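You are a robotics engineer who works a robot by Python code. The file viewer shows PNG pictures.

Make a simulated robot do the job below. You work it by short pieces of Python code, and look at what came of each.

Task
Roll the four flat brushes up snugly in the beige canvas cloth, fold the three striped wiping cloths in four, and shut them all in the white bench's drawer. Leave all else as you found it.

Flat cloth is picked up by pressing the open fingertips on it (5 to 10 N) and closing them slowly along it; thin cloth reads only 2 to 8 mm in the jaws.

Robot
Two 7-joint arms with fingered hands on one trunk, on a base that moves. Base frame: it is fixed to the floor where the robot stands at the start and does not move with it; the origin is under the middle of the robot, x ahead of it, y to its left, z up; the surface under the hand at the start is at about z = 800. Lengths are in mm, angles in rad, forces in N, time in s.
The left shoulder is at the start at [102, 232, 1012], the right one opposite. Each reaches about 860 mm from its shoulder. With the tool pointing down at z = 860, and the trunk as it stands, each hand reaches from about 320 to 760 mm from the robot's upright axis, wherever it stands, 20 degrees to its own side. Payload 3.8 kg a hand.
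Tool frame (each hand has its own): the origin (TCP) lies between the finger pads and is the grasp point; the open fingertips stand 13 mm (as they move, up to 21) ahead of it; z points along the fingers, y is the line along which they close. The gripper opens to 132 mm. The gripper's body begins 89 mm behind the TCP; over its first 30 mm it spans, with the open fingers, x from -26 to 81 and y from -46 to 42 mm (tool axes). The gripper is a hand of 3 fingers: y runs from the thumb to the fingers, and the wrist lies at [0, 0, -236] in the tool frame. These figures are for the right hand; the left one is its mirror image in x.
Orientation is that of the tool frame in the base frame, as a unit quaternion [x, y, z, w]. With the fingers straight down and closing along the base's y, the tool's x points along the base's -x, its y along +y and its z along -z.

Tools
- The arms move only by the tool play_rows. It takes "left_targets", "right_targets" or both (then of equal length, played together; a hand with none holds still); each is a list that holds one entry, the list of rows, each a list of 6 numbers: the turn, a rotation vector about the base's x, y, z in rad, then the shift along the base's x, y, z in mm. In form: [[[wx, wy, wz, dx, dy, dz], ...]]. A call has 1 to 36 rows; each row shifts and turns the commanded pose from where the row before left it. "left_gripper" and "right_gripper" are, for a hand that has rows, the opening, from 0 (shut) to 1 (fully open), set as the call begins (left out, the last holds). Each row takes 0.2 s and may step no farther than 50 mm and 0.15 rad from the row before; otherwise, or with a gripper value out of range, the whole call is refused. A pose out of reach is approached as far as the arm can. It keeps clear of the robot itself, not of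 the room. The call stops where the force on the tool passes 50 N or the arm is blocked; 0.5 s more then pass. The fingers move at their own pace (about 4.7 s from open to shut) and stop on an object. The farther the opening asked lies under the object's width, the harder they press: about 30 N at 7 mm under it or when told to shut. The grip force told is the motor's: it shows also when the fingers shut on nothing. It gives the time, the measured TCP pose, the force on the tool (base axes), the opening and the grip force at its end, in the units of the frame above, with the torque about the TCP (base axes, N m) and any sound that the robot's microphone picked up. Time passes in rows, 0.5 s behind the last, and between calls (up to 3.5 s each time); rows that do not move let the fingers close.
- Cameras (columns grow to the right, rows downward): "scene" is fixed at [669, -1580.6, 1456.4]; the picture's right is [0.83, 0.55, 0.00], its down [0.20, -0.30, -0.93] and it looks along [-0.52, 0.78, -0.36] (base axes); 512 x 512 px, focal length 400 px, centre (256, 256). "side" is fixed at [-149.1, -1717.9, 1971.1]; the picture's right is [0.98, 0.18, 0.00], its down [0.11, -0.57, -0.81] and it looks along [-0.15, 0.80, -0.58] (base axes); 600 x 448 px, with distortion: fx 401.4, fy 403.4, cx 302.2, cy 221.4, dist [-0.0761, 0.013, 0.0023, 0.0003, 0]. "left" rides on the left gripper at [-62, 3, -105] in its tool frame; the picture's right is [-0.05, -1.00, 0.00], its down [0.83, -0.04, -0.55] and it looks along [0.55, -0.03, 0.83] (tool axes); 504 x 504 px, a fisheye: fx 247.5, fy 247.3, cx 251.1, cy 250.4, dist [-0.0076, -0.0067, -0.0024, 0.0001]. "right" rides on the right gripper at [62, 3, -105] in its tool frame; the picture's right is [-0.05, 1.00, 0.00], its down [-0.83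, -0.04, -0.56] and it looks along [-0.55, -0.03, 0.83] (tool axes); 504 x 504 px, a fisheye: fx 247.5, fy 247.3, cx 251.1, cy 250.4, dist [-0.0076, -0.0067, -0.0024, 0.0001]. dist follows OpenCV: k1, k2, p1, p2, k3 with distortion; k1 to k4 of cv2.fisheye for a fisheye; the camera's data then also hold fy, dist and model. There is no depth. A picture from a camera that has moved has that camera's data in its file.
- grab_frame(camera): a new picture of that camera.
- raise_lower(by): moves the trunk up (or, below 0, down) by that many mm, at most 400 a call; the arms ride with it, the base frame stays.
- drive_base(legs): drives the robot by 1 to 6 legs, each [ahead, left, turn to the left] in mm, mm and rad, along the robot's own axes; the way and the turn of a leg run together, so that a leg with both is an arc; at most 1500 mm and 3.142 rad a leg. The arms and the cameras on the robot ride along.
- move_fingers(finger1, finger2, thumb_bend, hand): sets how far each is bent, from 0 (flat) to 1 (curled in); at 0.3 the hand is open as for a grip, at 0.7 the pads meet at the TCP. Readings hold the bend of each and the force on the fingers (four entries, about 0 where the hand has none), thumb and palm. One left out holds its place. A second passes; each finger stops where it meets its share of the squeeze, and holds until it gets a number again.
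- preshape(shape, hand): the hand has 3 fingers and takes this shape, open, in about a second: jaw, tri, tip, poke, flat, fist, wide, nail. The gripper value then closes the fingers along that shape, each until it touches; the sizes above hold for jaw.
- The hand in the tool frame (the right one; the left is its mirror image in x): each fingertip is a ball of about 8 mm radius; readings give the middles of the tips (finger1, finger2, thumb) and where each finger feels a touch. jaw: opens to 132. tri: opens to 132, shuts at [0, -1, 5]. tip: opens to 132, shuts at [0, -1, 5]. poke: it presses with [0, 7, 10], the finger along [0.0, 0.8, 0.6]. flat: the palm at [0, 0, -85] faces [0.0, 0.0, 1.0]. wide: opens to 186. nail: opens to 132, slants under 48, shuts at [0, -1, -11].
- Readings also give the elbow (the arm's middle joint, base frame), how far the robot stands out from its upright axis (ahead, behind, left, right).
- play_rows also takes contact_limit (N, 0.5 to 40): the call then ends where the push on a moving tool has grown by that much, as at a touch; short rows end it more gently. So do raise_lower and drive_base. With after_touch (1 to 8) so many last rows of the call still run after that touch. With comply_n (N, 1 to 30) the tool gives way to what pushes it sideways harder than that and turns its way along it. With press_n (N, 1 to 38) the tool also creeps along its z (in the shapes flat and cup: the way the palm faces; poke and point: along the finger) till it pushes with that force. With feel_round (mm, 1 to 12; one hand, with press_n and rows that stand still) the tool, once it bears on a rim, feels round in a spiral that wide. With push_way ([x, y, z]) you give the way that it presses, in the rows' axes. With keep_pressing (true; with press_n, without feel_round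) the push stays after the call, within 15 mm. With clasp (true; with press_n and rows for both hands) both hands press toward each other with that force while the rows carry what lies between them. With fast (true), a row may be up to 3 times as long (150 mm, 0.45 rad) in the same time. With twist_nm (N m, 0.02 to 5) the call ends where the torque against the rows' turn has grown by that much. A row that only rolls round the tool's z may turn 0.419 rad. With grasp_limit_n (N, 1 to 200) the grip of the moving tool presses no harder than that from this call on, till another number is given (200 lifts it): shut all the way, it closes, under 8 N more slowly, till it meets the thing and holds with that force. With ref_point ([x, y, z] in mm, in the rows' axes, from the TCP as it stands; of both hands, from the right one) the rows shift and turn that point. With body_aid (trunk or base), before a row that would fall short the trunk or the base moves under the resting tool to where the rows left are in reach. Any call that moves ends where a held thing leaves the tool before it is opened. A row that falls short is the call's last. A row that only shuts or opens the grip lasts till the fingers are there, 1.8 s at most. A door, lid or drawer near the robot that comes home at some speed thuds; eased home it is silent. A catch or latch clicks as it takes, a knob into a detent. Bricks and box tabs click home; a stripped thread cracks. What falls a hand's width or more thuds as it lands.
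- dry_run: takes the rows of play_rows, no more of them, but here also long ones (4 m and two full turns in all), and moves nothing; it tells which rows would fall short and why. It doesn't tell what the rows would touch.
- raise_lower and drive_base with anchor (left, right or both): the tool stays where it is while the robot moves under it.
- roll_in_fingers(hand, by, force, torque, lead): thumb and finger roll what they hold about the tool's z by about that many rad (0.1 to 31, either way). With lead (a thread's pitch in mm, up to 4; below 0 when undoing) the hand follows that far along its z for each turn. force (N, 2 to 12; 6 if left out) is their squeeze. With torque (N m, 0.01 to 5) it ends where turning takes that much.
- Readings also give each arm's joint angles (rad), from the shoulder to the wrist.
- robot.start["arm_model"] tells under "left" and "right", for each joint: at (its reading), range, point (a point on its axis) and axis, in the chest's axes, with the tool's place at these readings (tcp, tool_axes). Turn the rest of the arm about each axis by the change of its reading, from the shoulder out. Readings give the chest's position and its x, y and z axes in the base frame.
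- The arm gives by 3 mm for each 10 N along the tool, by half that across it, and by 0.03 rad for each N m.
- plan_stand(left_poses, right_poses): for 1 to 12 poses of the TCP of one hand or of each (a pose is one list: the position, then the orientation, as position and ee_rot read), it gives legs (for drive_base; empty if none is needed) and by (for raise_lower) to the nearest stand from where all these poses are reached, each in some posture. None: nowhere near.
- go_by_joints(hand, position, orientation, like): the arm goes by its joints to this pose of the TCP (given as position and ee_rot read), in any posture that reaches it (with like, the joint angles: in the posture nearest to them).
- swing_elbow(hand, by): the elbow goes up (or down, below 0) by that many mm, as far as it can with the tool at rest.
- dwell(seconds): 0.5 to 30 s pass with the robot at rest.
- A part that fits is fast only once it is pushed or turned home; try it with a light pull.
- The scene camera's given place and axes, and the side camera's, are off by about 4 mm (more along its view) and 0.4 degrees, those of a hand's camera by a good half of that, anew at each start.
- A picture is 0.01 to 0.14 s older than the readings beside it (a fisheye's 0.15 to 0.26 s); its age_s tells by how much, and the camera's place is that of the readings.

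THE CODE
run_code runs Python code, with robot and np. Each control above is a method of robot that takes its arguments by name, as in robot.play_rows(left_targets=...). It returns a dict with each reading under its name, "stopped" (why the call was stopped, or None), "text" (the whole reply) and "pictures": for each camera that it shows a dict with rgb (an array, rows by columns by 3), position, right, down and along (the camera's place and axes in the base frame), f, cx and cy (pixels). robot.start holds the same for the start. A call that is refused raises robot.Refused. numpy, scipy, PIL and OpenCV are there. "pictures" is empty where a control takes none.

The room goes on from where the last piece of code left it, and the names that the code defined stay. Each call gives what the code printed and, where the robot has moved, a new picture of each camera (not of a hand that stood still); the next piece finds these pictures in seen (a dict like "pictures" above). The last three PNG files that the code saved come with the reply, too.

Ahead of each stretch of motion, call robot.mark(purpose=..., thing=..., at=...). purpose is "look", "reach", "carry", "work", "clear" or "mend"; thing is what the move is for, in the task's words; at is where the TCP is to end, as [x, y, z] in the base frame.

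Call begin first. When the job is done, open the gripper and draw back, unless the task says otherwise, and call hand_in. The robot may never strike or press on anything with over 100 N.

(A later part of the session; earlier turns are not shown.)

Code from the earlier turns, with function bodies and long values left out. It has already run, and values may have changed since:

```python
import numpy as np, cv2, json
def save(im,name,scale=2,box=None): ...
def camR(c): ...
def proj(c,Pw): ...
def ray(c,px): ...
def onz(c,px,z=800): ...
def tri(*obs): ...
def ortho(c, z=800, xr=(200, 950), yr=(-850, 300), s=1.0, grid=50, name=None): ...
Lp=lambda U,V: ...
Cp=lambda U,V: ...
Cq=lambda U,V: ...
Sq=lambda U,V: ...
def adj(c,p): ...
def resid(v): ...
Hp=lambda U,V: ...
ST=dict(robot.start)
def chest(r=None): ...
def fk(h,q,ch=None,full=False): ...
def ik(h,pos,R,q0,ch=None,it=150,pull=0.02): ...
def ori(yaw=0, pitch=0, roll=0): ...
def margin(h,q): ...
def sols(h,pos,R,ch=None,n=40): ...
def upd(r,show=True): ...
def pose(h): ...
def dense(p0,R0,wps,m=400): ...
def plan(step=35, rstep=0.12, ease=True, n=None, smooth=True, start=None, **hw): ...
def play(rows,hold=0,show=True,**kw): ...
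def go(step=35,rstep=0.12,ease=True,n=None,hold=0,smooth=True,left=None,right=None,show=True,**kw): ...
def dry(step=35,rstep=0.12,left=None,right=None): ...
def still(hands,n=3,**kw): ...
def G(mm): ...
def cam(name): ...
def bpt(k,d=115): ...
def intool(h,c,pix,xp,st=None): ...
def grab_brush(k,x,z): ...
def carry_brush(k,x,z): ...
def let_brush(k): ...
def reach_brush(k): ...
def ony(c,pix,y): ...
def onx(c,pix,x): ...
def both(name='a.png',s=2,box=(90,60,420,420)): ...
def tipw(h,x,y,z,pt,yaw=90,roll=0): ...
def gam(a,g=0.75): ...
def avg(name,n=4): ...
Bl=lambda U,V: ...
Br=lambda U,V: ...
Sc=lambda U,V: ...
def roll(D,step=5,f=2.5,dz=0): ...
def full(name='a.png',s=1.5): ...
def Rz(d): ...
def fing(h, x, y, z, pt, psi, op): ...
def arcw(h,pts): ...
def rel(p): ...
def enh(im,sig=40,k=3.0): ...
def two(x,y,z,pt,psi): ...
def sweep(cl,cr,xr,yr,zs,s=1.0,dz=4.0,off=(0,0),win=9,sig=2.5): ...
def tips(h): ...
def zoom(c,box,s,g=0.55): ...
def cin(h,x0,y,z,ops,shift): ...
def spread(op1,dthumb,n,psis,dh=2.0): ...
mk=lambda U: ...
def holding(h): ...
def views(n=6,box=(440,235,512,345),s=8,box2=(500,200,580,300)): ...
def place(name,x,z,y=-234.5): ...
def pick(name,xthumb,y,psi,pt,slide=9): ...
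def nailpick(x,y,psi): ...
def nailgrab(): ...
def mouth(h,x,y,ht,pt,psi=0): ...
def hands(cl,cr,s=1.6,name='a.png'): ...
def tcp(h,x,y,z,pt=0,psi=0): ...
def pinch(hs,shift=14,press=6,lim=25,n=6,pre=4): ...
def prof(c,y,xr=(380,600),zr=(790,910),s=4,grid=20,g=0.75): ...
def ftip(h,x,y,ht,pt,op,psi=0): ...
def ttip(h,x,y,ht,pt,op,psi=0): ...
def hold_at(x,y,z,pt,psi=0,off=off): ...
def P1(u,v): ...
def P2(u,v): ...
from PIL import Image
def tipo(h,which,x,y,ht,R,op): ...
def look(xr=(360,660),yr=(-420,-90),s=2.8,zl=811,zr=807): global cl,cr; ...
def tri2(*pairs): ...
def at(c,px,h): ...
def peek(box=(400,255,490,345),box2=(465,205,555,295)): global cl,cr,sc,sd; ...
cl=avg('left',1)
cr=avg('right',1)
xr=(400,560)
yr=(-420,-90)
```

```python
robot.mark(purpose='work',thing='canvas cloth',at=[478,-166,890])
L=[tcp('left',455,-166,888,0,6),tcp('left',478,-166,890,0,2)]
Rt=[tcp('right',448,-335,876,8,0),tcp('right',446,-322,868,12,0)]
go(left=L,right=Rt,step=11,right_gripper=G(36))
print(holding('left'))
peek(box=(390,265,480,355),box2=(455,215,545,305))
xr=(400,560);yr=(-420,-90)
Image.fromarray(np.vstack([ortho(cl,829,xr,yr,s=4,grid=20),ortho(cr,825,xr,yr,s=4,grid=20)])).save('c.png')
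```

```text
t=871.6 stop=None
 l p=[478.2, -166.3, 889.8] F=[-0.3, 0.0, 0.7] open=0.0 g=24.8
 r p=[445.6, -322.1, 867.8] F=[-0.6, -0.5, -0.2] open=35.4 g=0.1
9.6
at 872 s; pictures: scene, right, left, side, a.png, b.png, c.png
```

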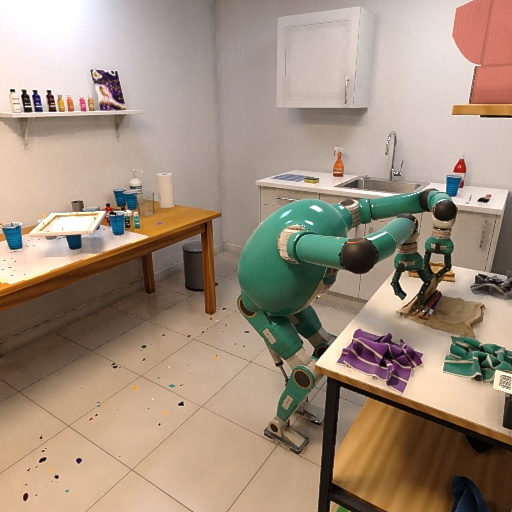

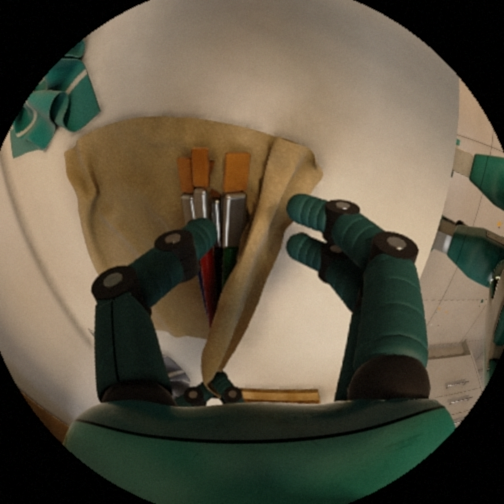

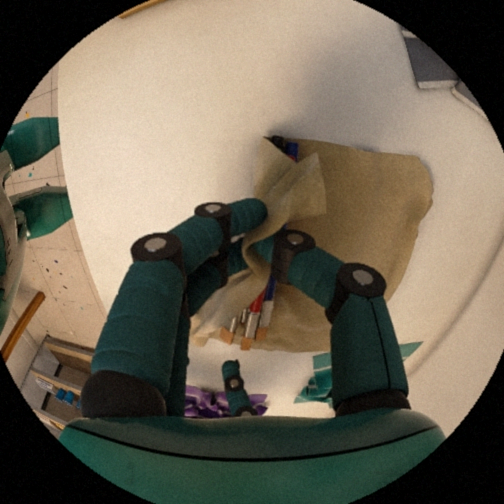

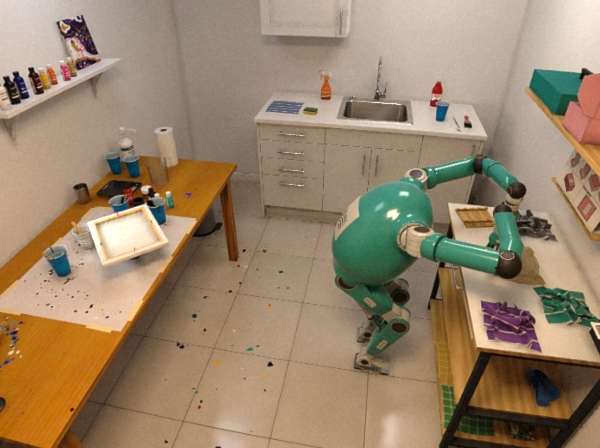

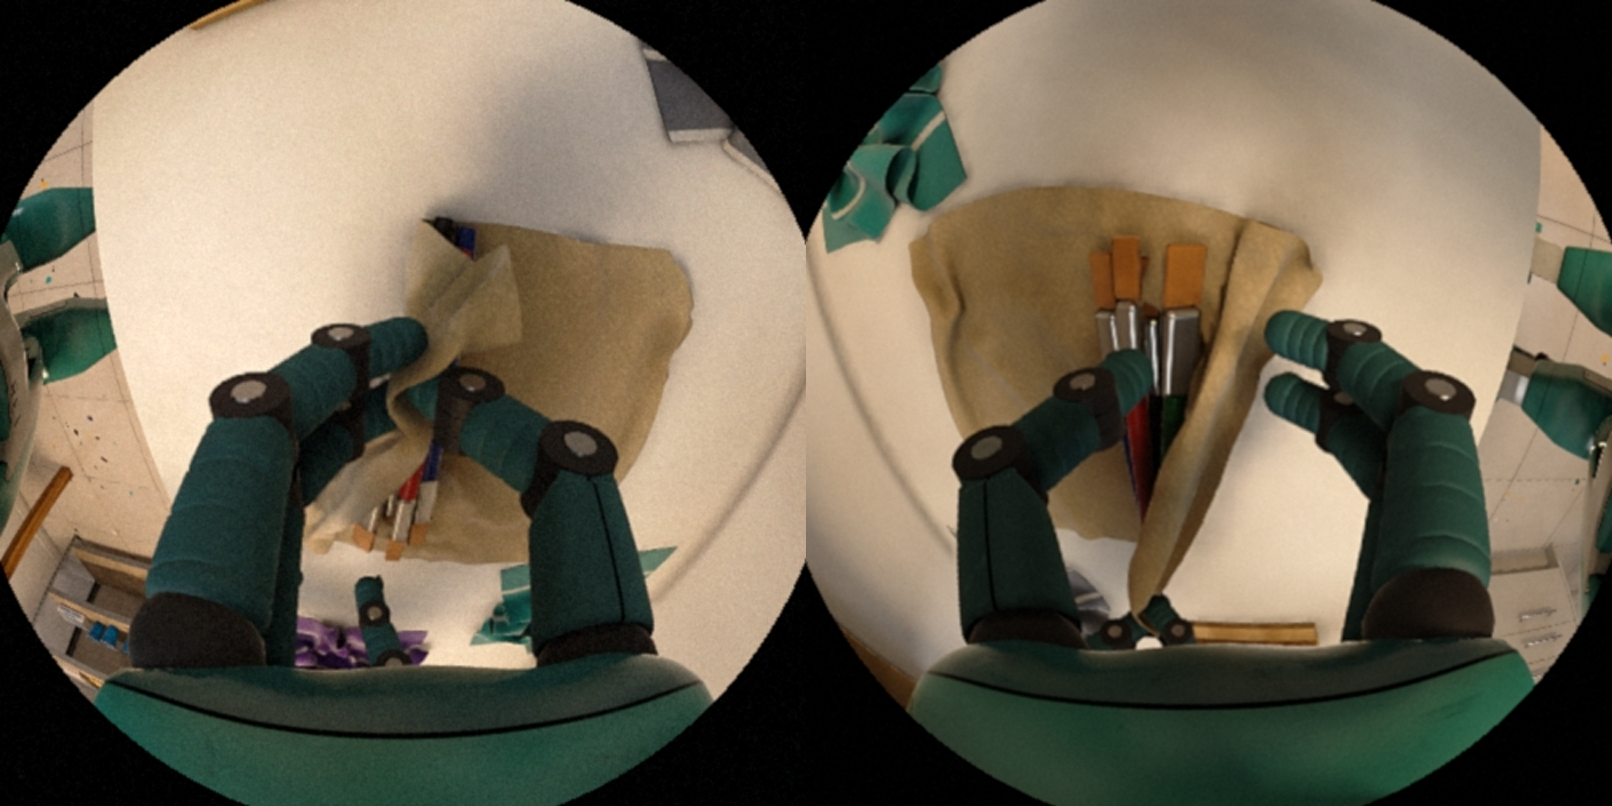

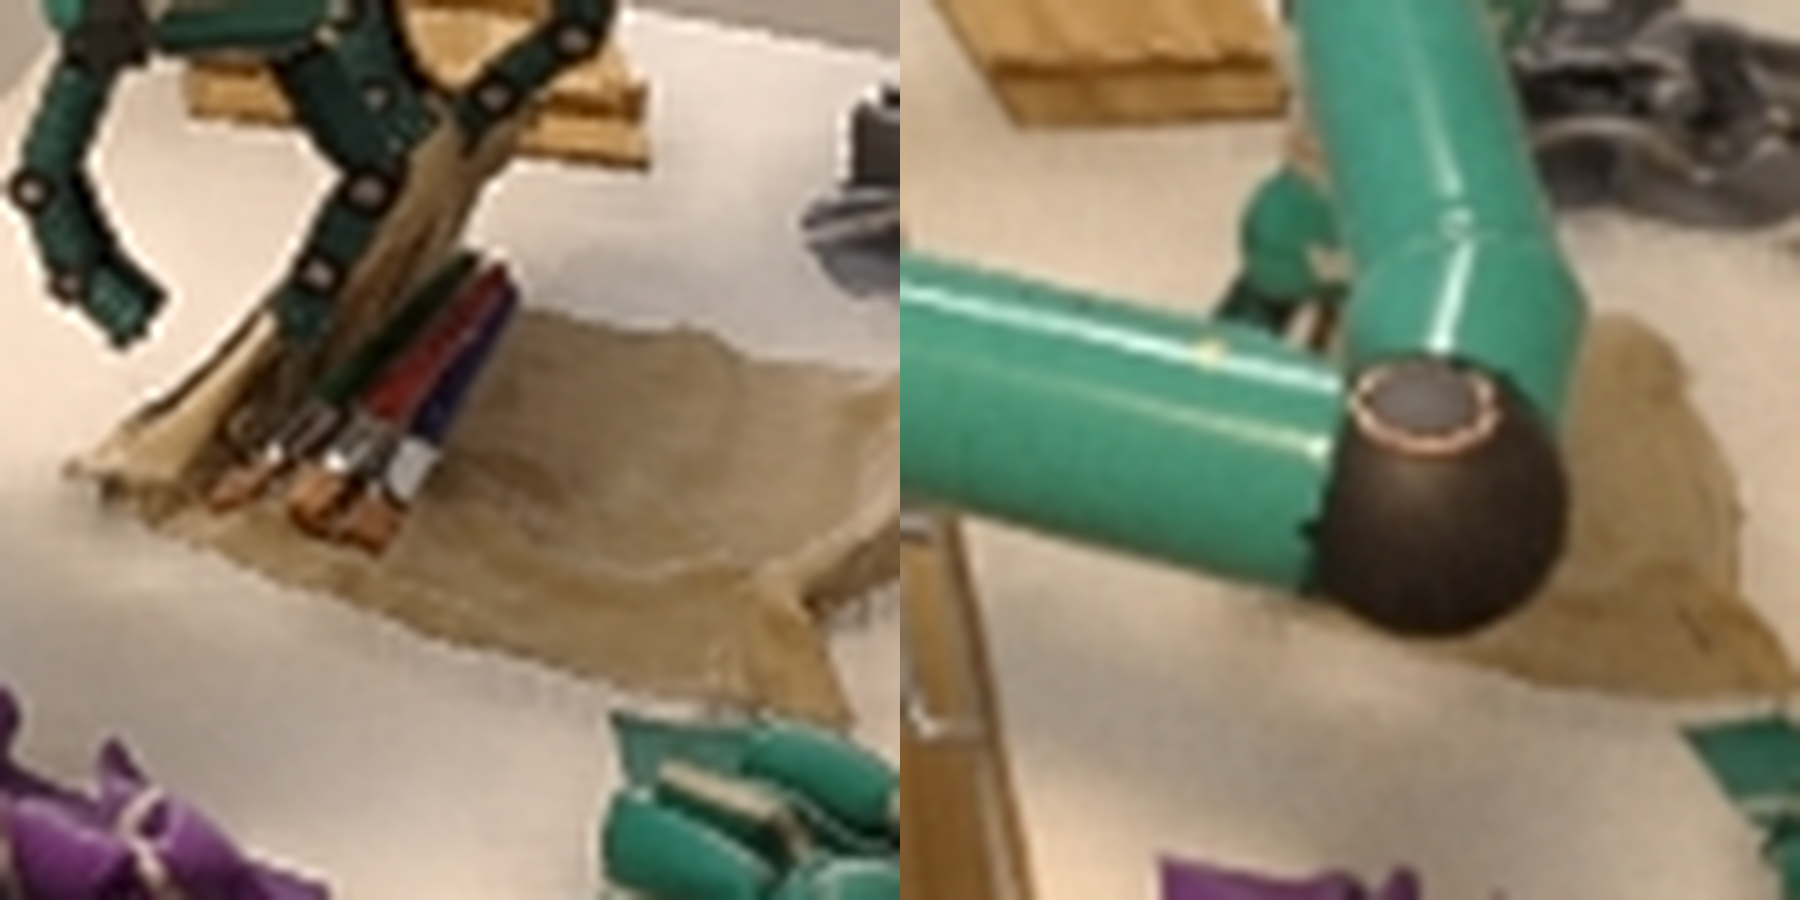

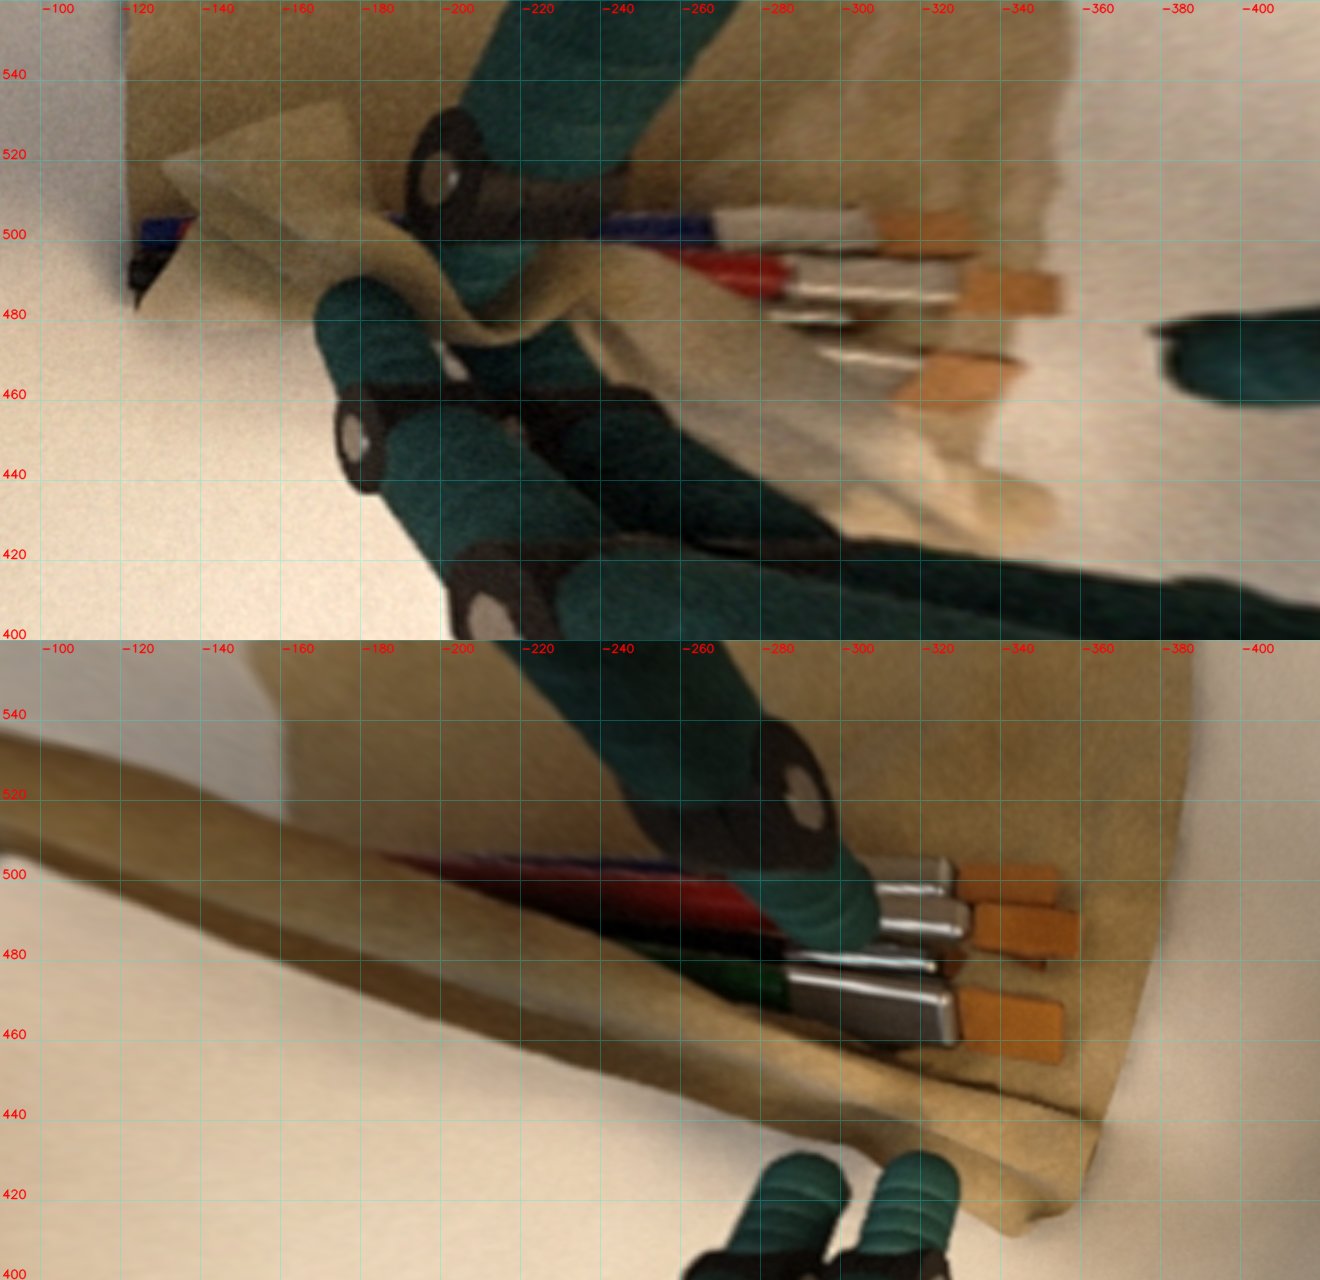

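```python
robot.mark(purpose='reach',thing='canvas cloth',at=[430,-328,824])
pl,Rl=pose('left')
Rt=[ftip('right',408,-320,30,18,26,-10),ftip('right',408,-321,9.2,20,24,-16)]
L=[(pl+[-3,-1,-2],Rl),(pl+[-5,-2,-4],Rl)]
dry(right=Rt,step=14)
go(left=L,right=Rt,step=14,right_gripper=G(24))
print(tips('right').round(1),ST['right_finger forces'])
peek(box=(385,275,465,345),box2=(455,225,535,305))
```

```text
6 rows: every row is in reach
right fingertips at the last pose, as now bent (base frame): [[400.0, -331.0, 810.0], [406.0, -308.0, 810.0], [451.0, -333.0, 829.0]]
t=874.0 stop=None
 l p=[473.9, -168.0, 886.4] F=[-0.7, -0.1, 0.7] open=0.0 g=25.2
 r p=[424.8, -326.1, 823.8] F=[-0.6, -0.7, -0.1] open=23.6 g=0.1
[[ 405.4 -332.5  812.6]
 [ 412.1 -310.1  812.1]
 [ 444.7 -331.5  827.6]] [0.0, 0.0, 0.1, 0.1, 0.0, 0.0]
at 874 s; pictures: scene, right, left, side, a.png, b.png
```

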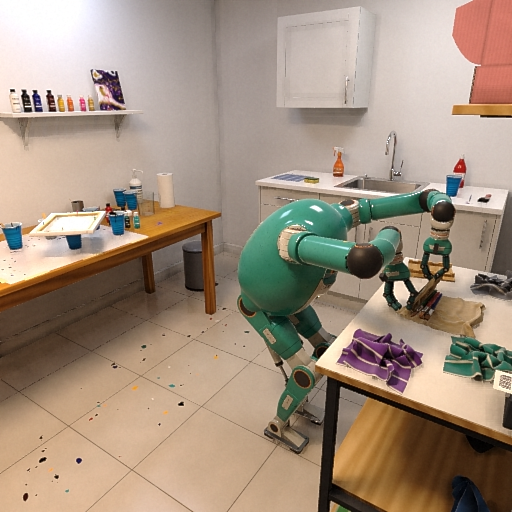

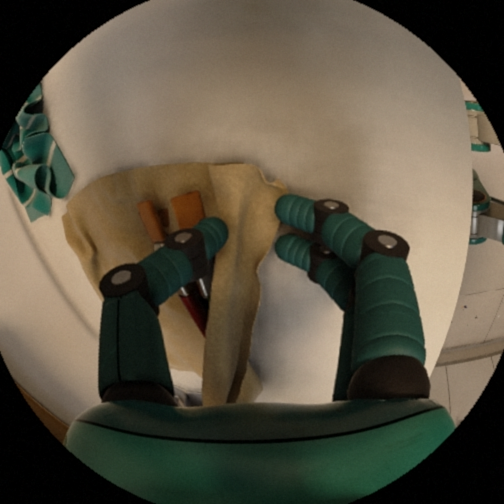

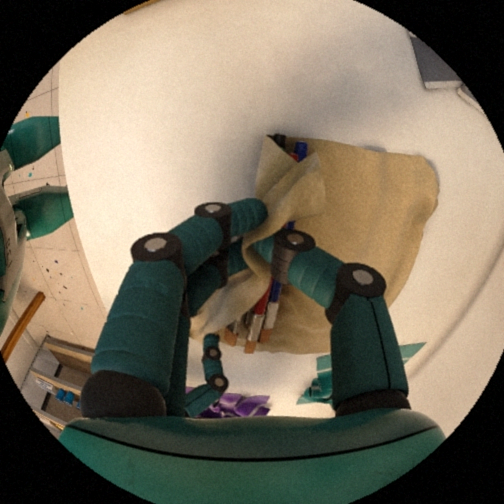

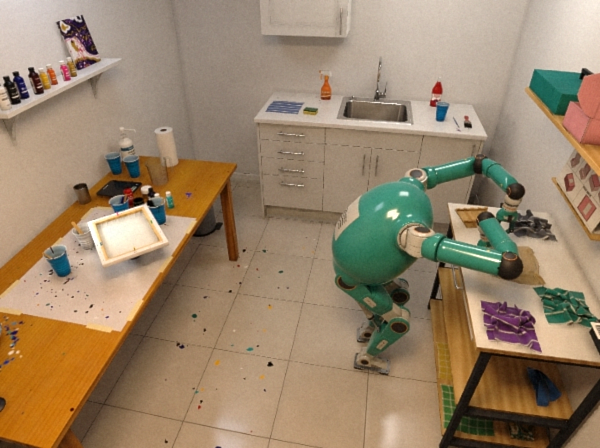

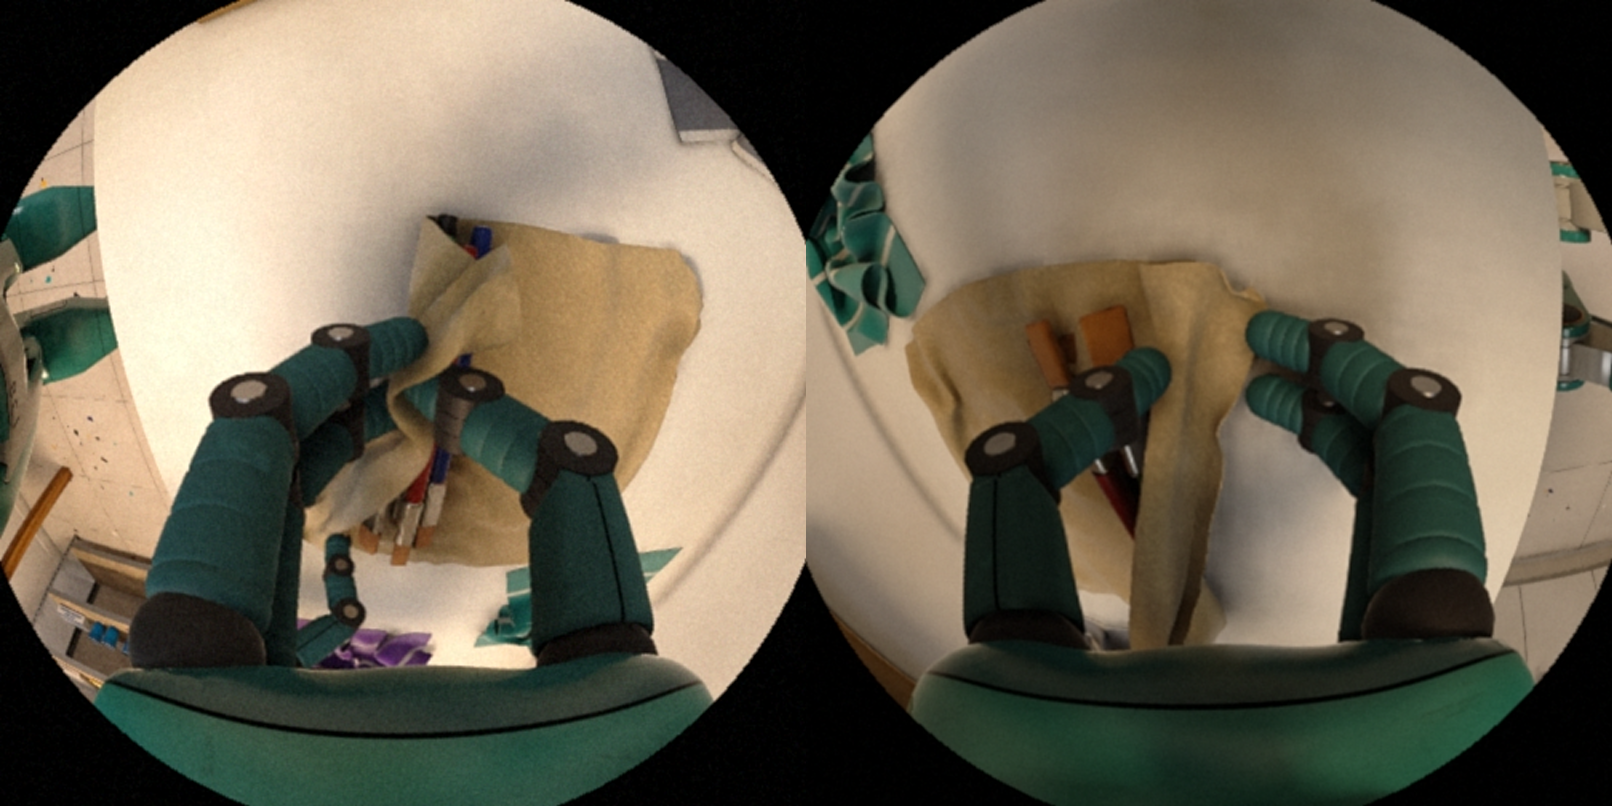

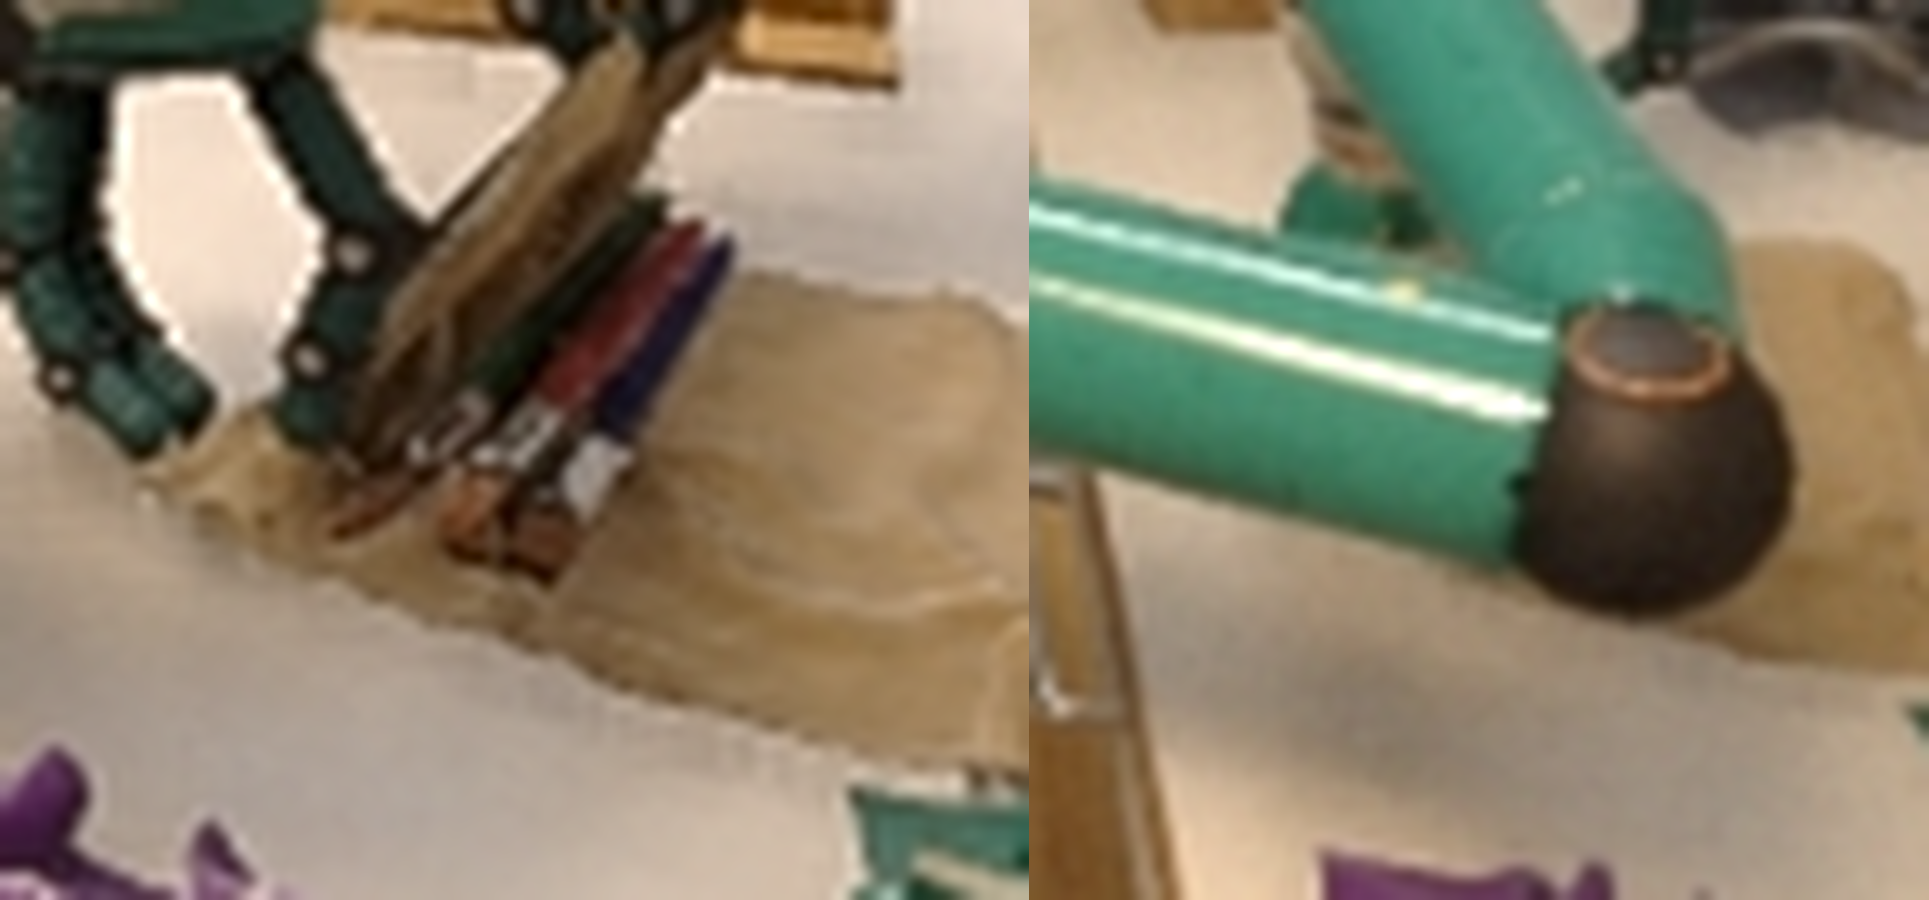

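```python
go(right=[ftip('right',407,-321,8.3,9,23.6,-16)],n=2,ease=False,show=False)
pinch(['right'],shift=-1,press=4,lim=25,n=5,pre=2)
print(ST['right_fingertips'])
peek(box=(385,275,465,345),box2=(455,225,535,305))
```

```text
right pressed [[404.3, -332.5, 810.2], [411.7, -310.1, 810.3], [445.7, -332.3, 818.0]] [0.7, 2.2, 0.0, 0.0, 0.1, 0.1] [-1.1, -0.9, 2.7]
t=878.5 stop=None
 l p=[473.2, -168.2, 886.5] F=[-1.3, -0.1, 0.7] open=0.0 g=25.2
 r p=[426.9, -326.9, 817.0] F=[-1.1, -0.8, 4.9] open=0.0 g=25.0
holding [0.9]
[[11.4, -0.5, 2.6], [-11.0, 4.3, 6.4], [0.3, 1.0, 2.1]]
at 878 s; pictures: scene, right, side, a.png, b.png
```

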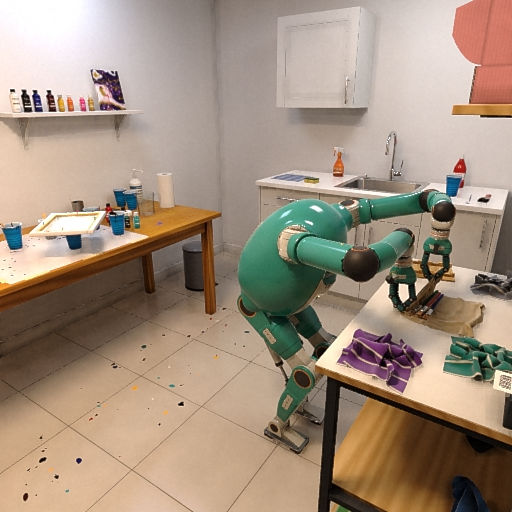

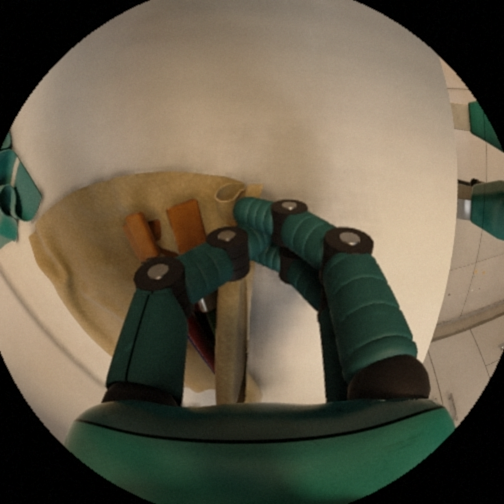

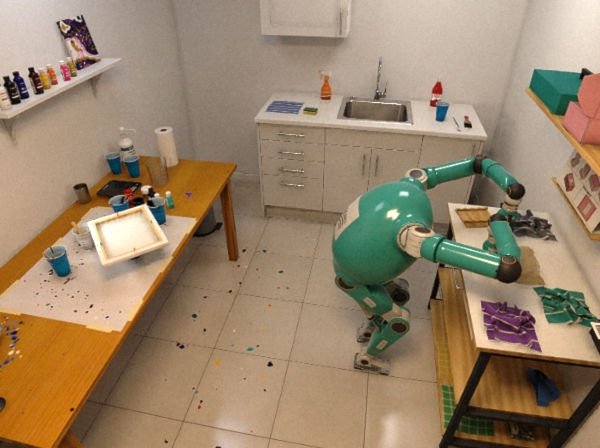

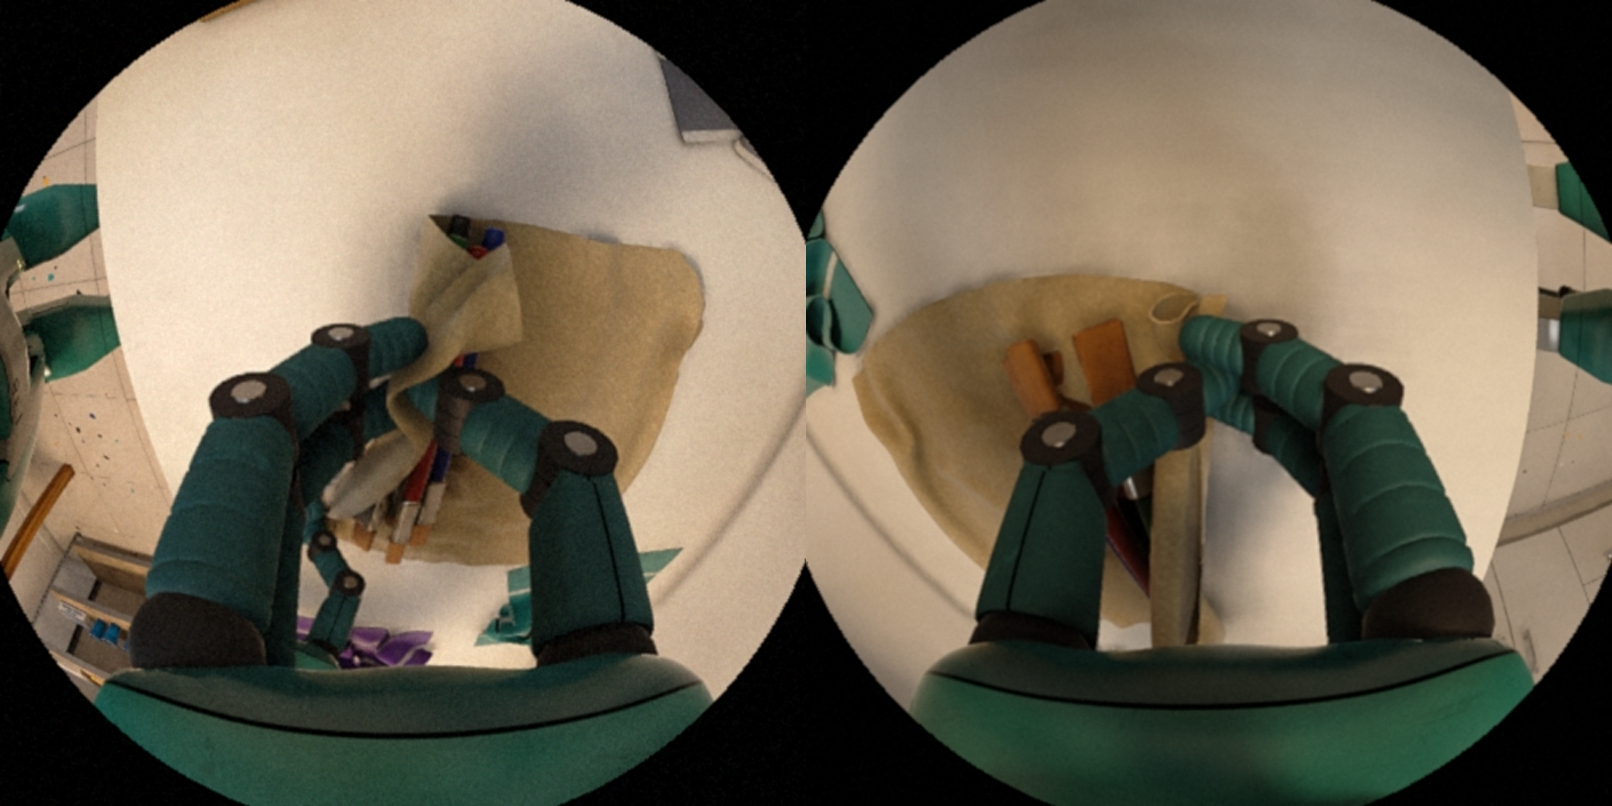

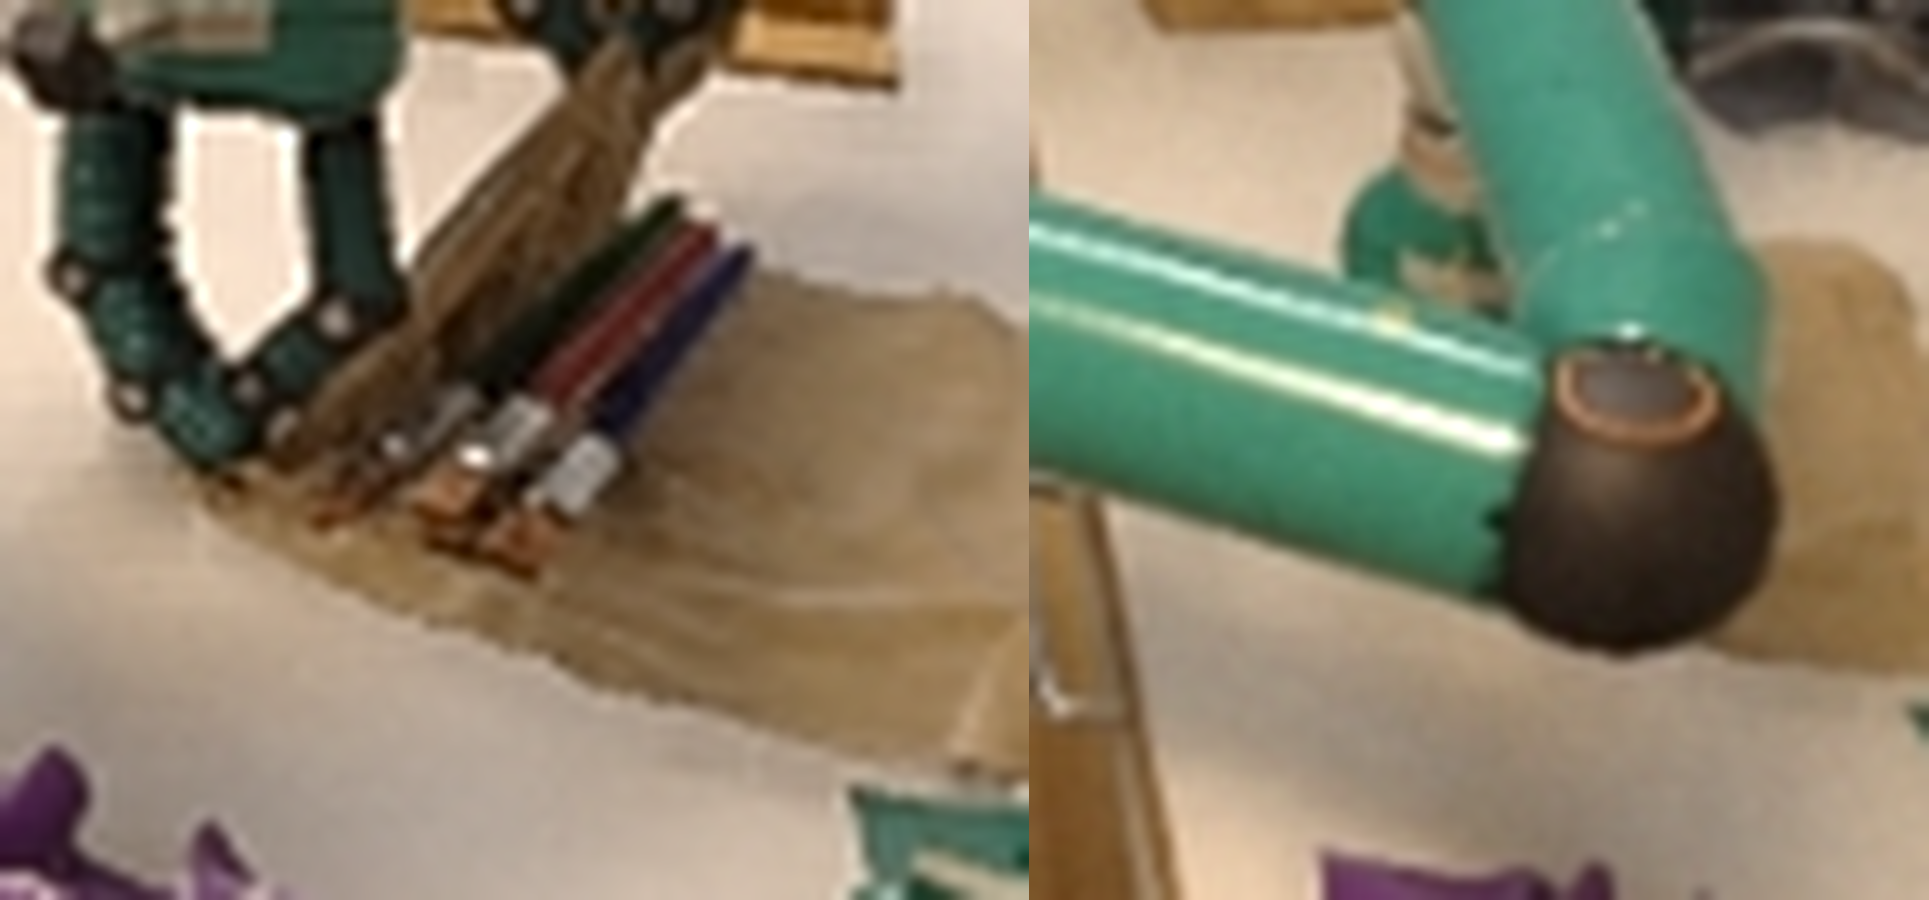

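```python
robot.mark(purpose='work',thing='canvas cloth',at=[436,-345,858])
go(right=[tcp('right',428,-333,836,8,-14),tcp('right',436,-345,858,6,-10)],step=11)
print(holding('right'),ST['right_fingertips'])
peek(box=(385,275,465,345),box2=(455,225,535,305))
```

```text
t=880.0 stop=None
 l p=[473.5, -168.2, 886.5] F=[-0.9, 0.2, 0.6] open=0.0 g=24.5
 r p=[436.6, -345.4, 856.9] F=[-0.6, -0.5, -0.1] open=0.0 g=24.9
-3.0 [[11.4, -0.5, 2.6], [-11.7, 0.0, 3.3], [0.1, 2.7, 0.6]]
at 880 s; pictures: scene, right, side, a.png, b.png
```

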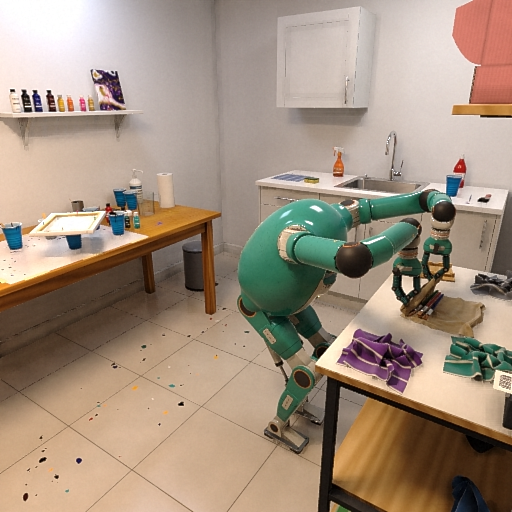

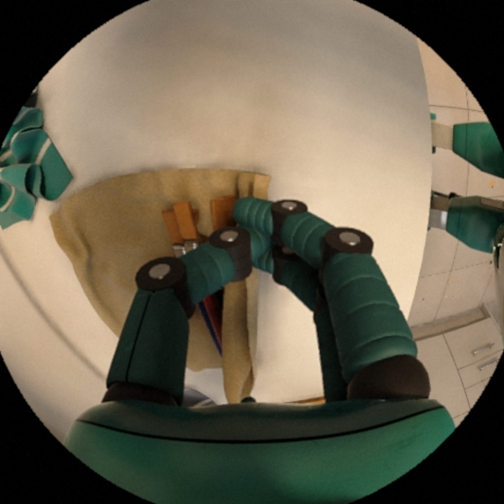

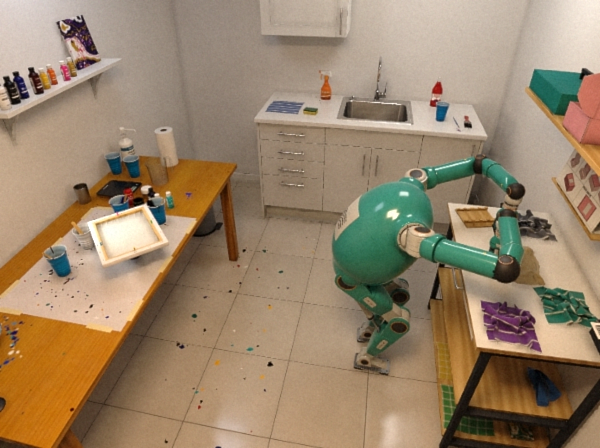

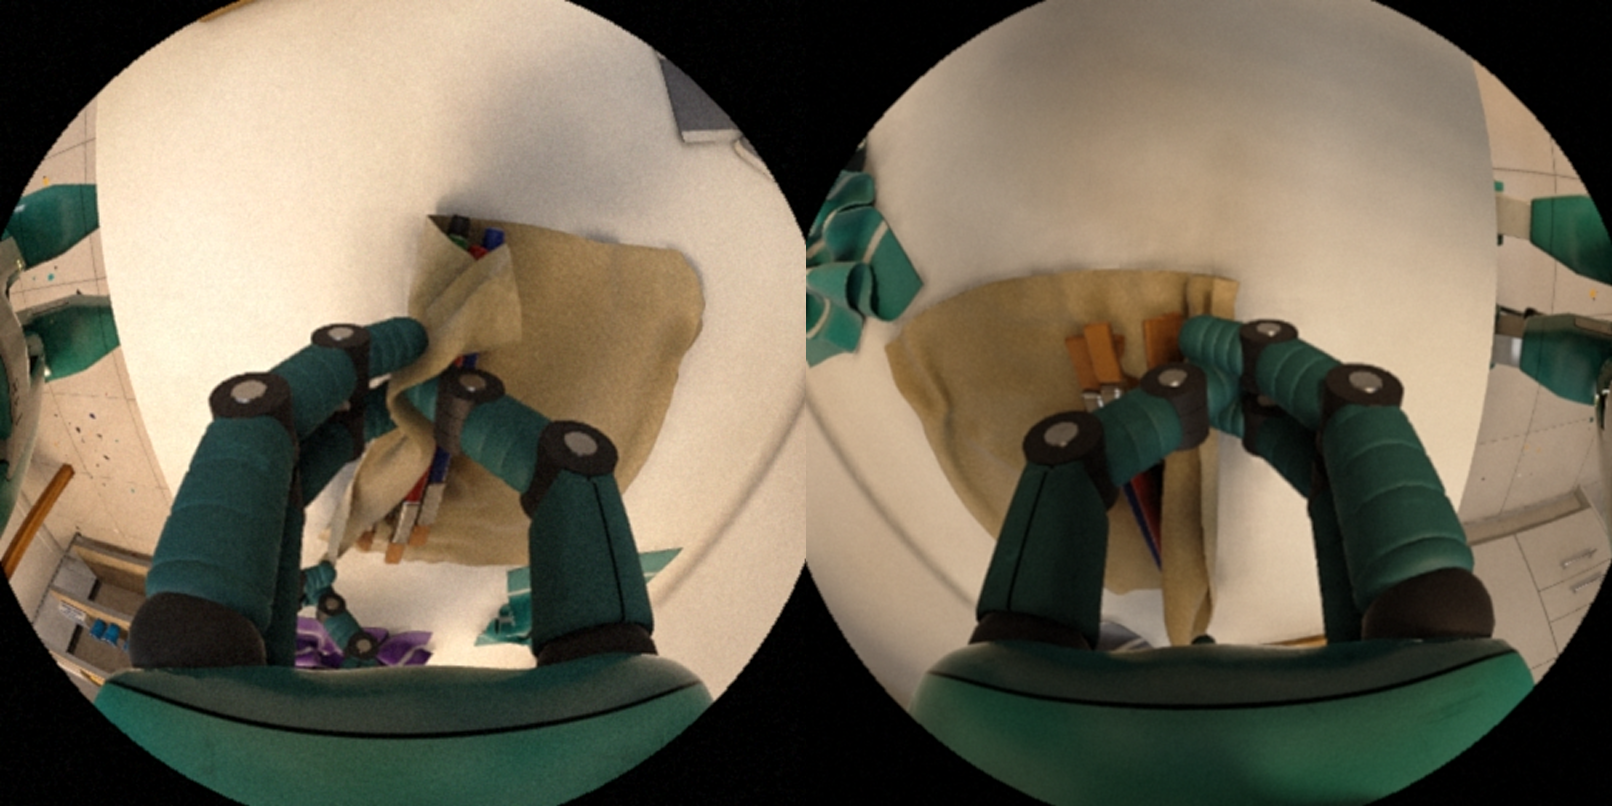

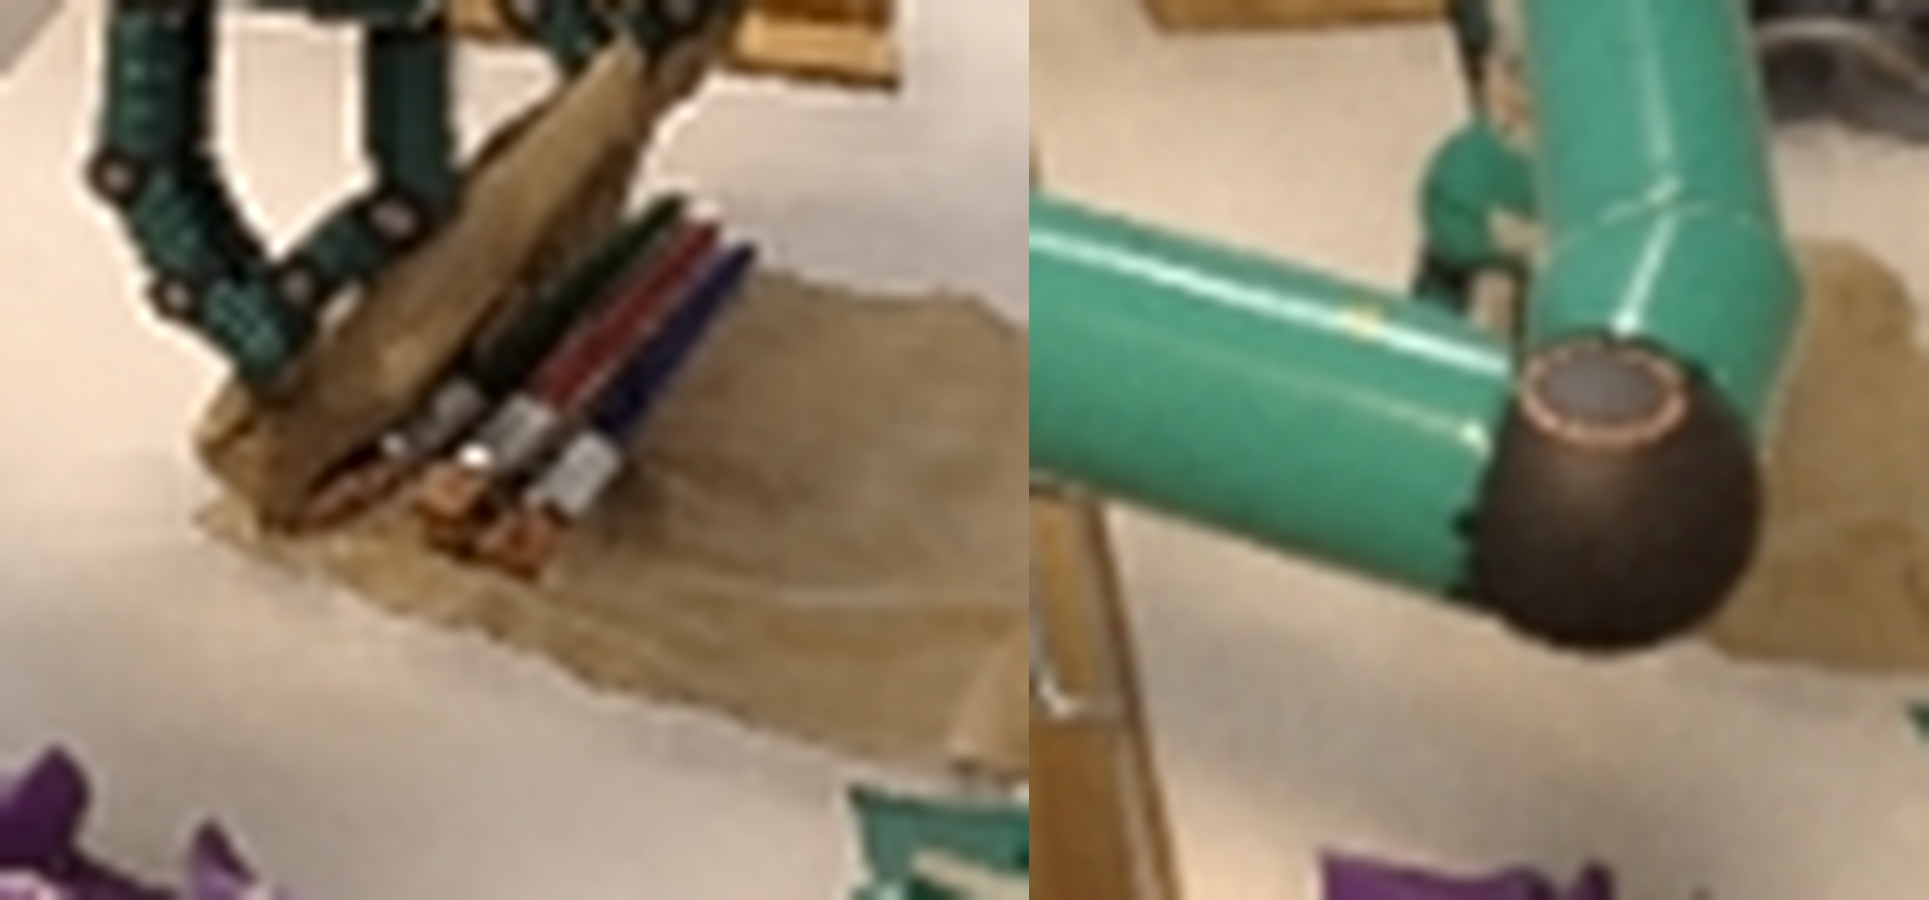

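```python
robot.mark(purpose='work',thing='canvas cloth',at=[526,-350,834])
L=[tcp('left',476,-168,884,0,2),tcp('left',488,-168,878,0,2),tcp('left',502,-168,862,2,2),tcp('left',510,-168,842,4,0)]
Rt=[tcp('right',452,-350,880,4,-6),tcp('right',486,-352,886,4,-3),tcp('right',514,-352,864,6,0),tcp('right',527,-352,835,8,0)]
go(left=L,right=Rt,step=12)
print(holding('left'),holding('right'))
peek(box=(395,275,475,345),box2=(465,225,545,305))
xr=(400,600);yr=(-420,-90)
Image.fromarray(np.vstack([ortho(cl,824,xr,yr,s=3.2,grid=20),ortho(cr,820,xr,yr,s=3.2,grid=20)])).save('c.png')
```

```text
t=883.1 stop=None
 l p=[509.6, -167.8, 841.6] F=[-0.8, -0.4, 1.2] open=0.0 g=25.1
 r p=[526.7, -351.4, 834.3] F=[-0.5, -0.7, 0.1] open=0.0 g=3.3
9.9 3.8
at 883 s; pictures: scene, right, left, side, a.png, b.png, c.png
```

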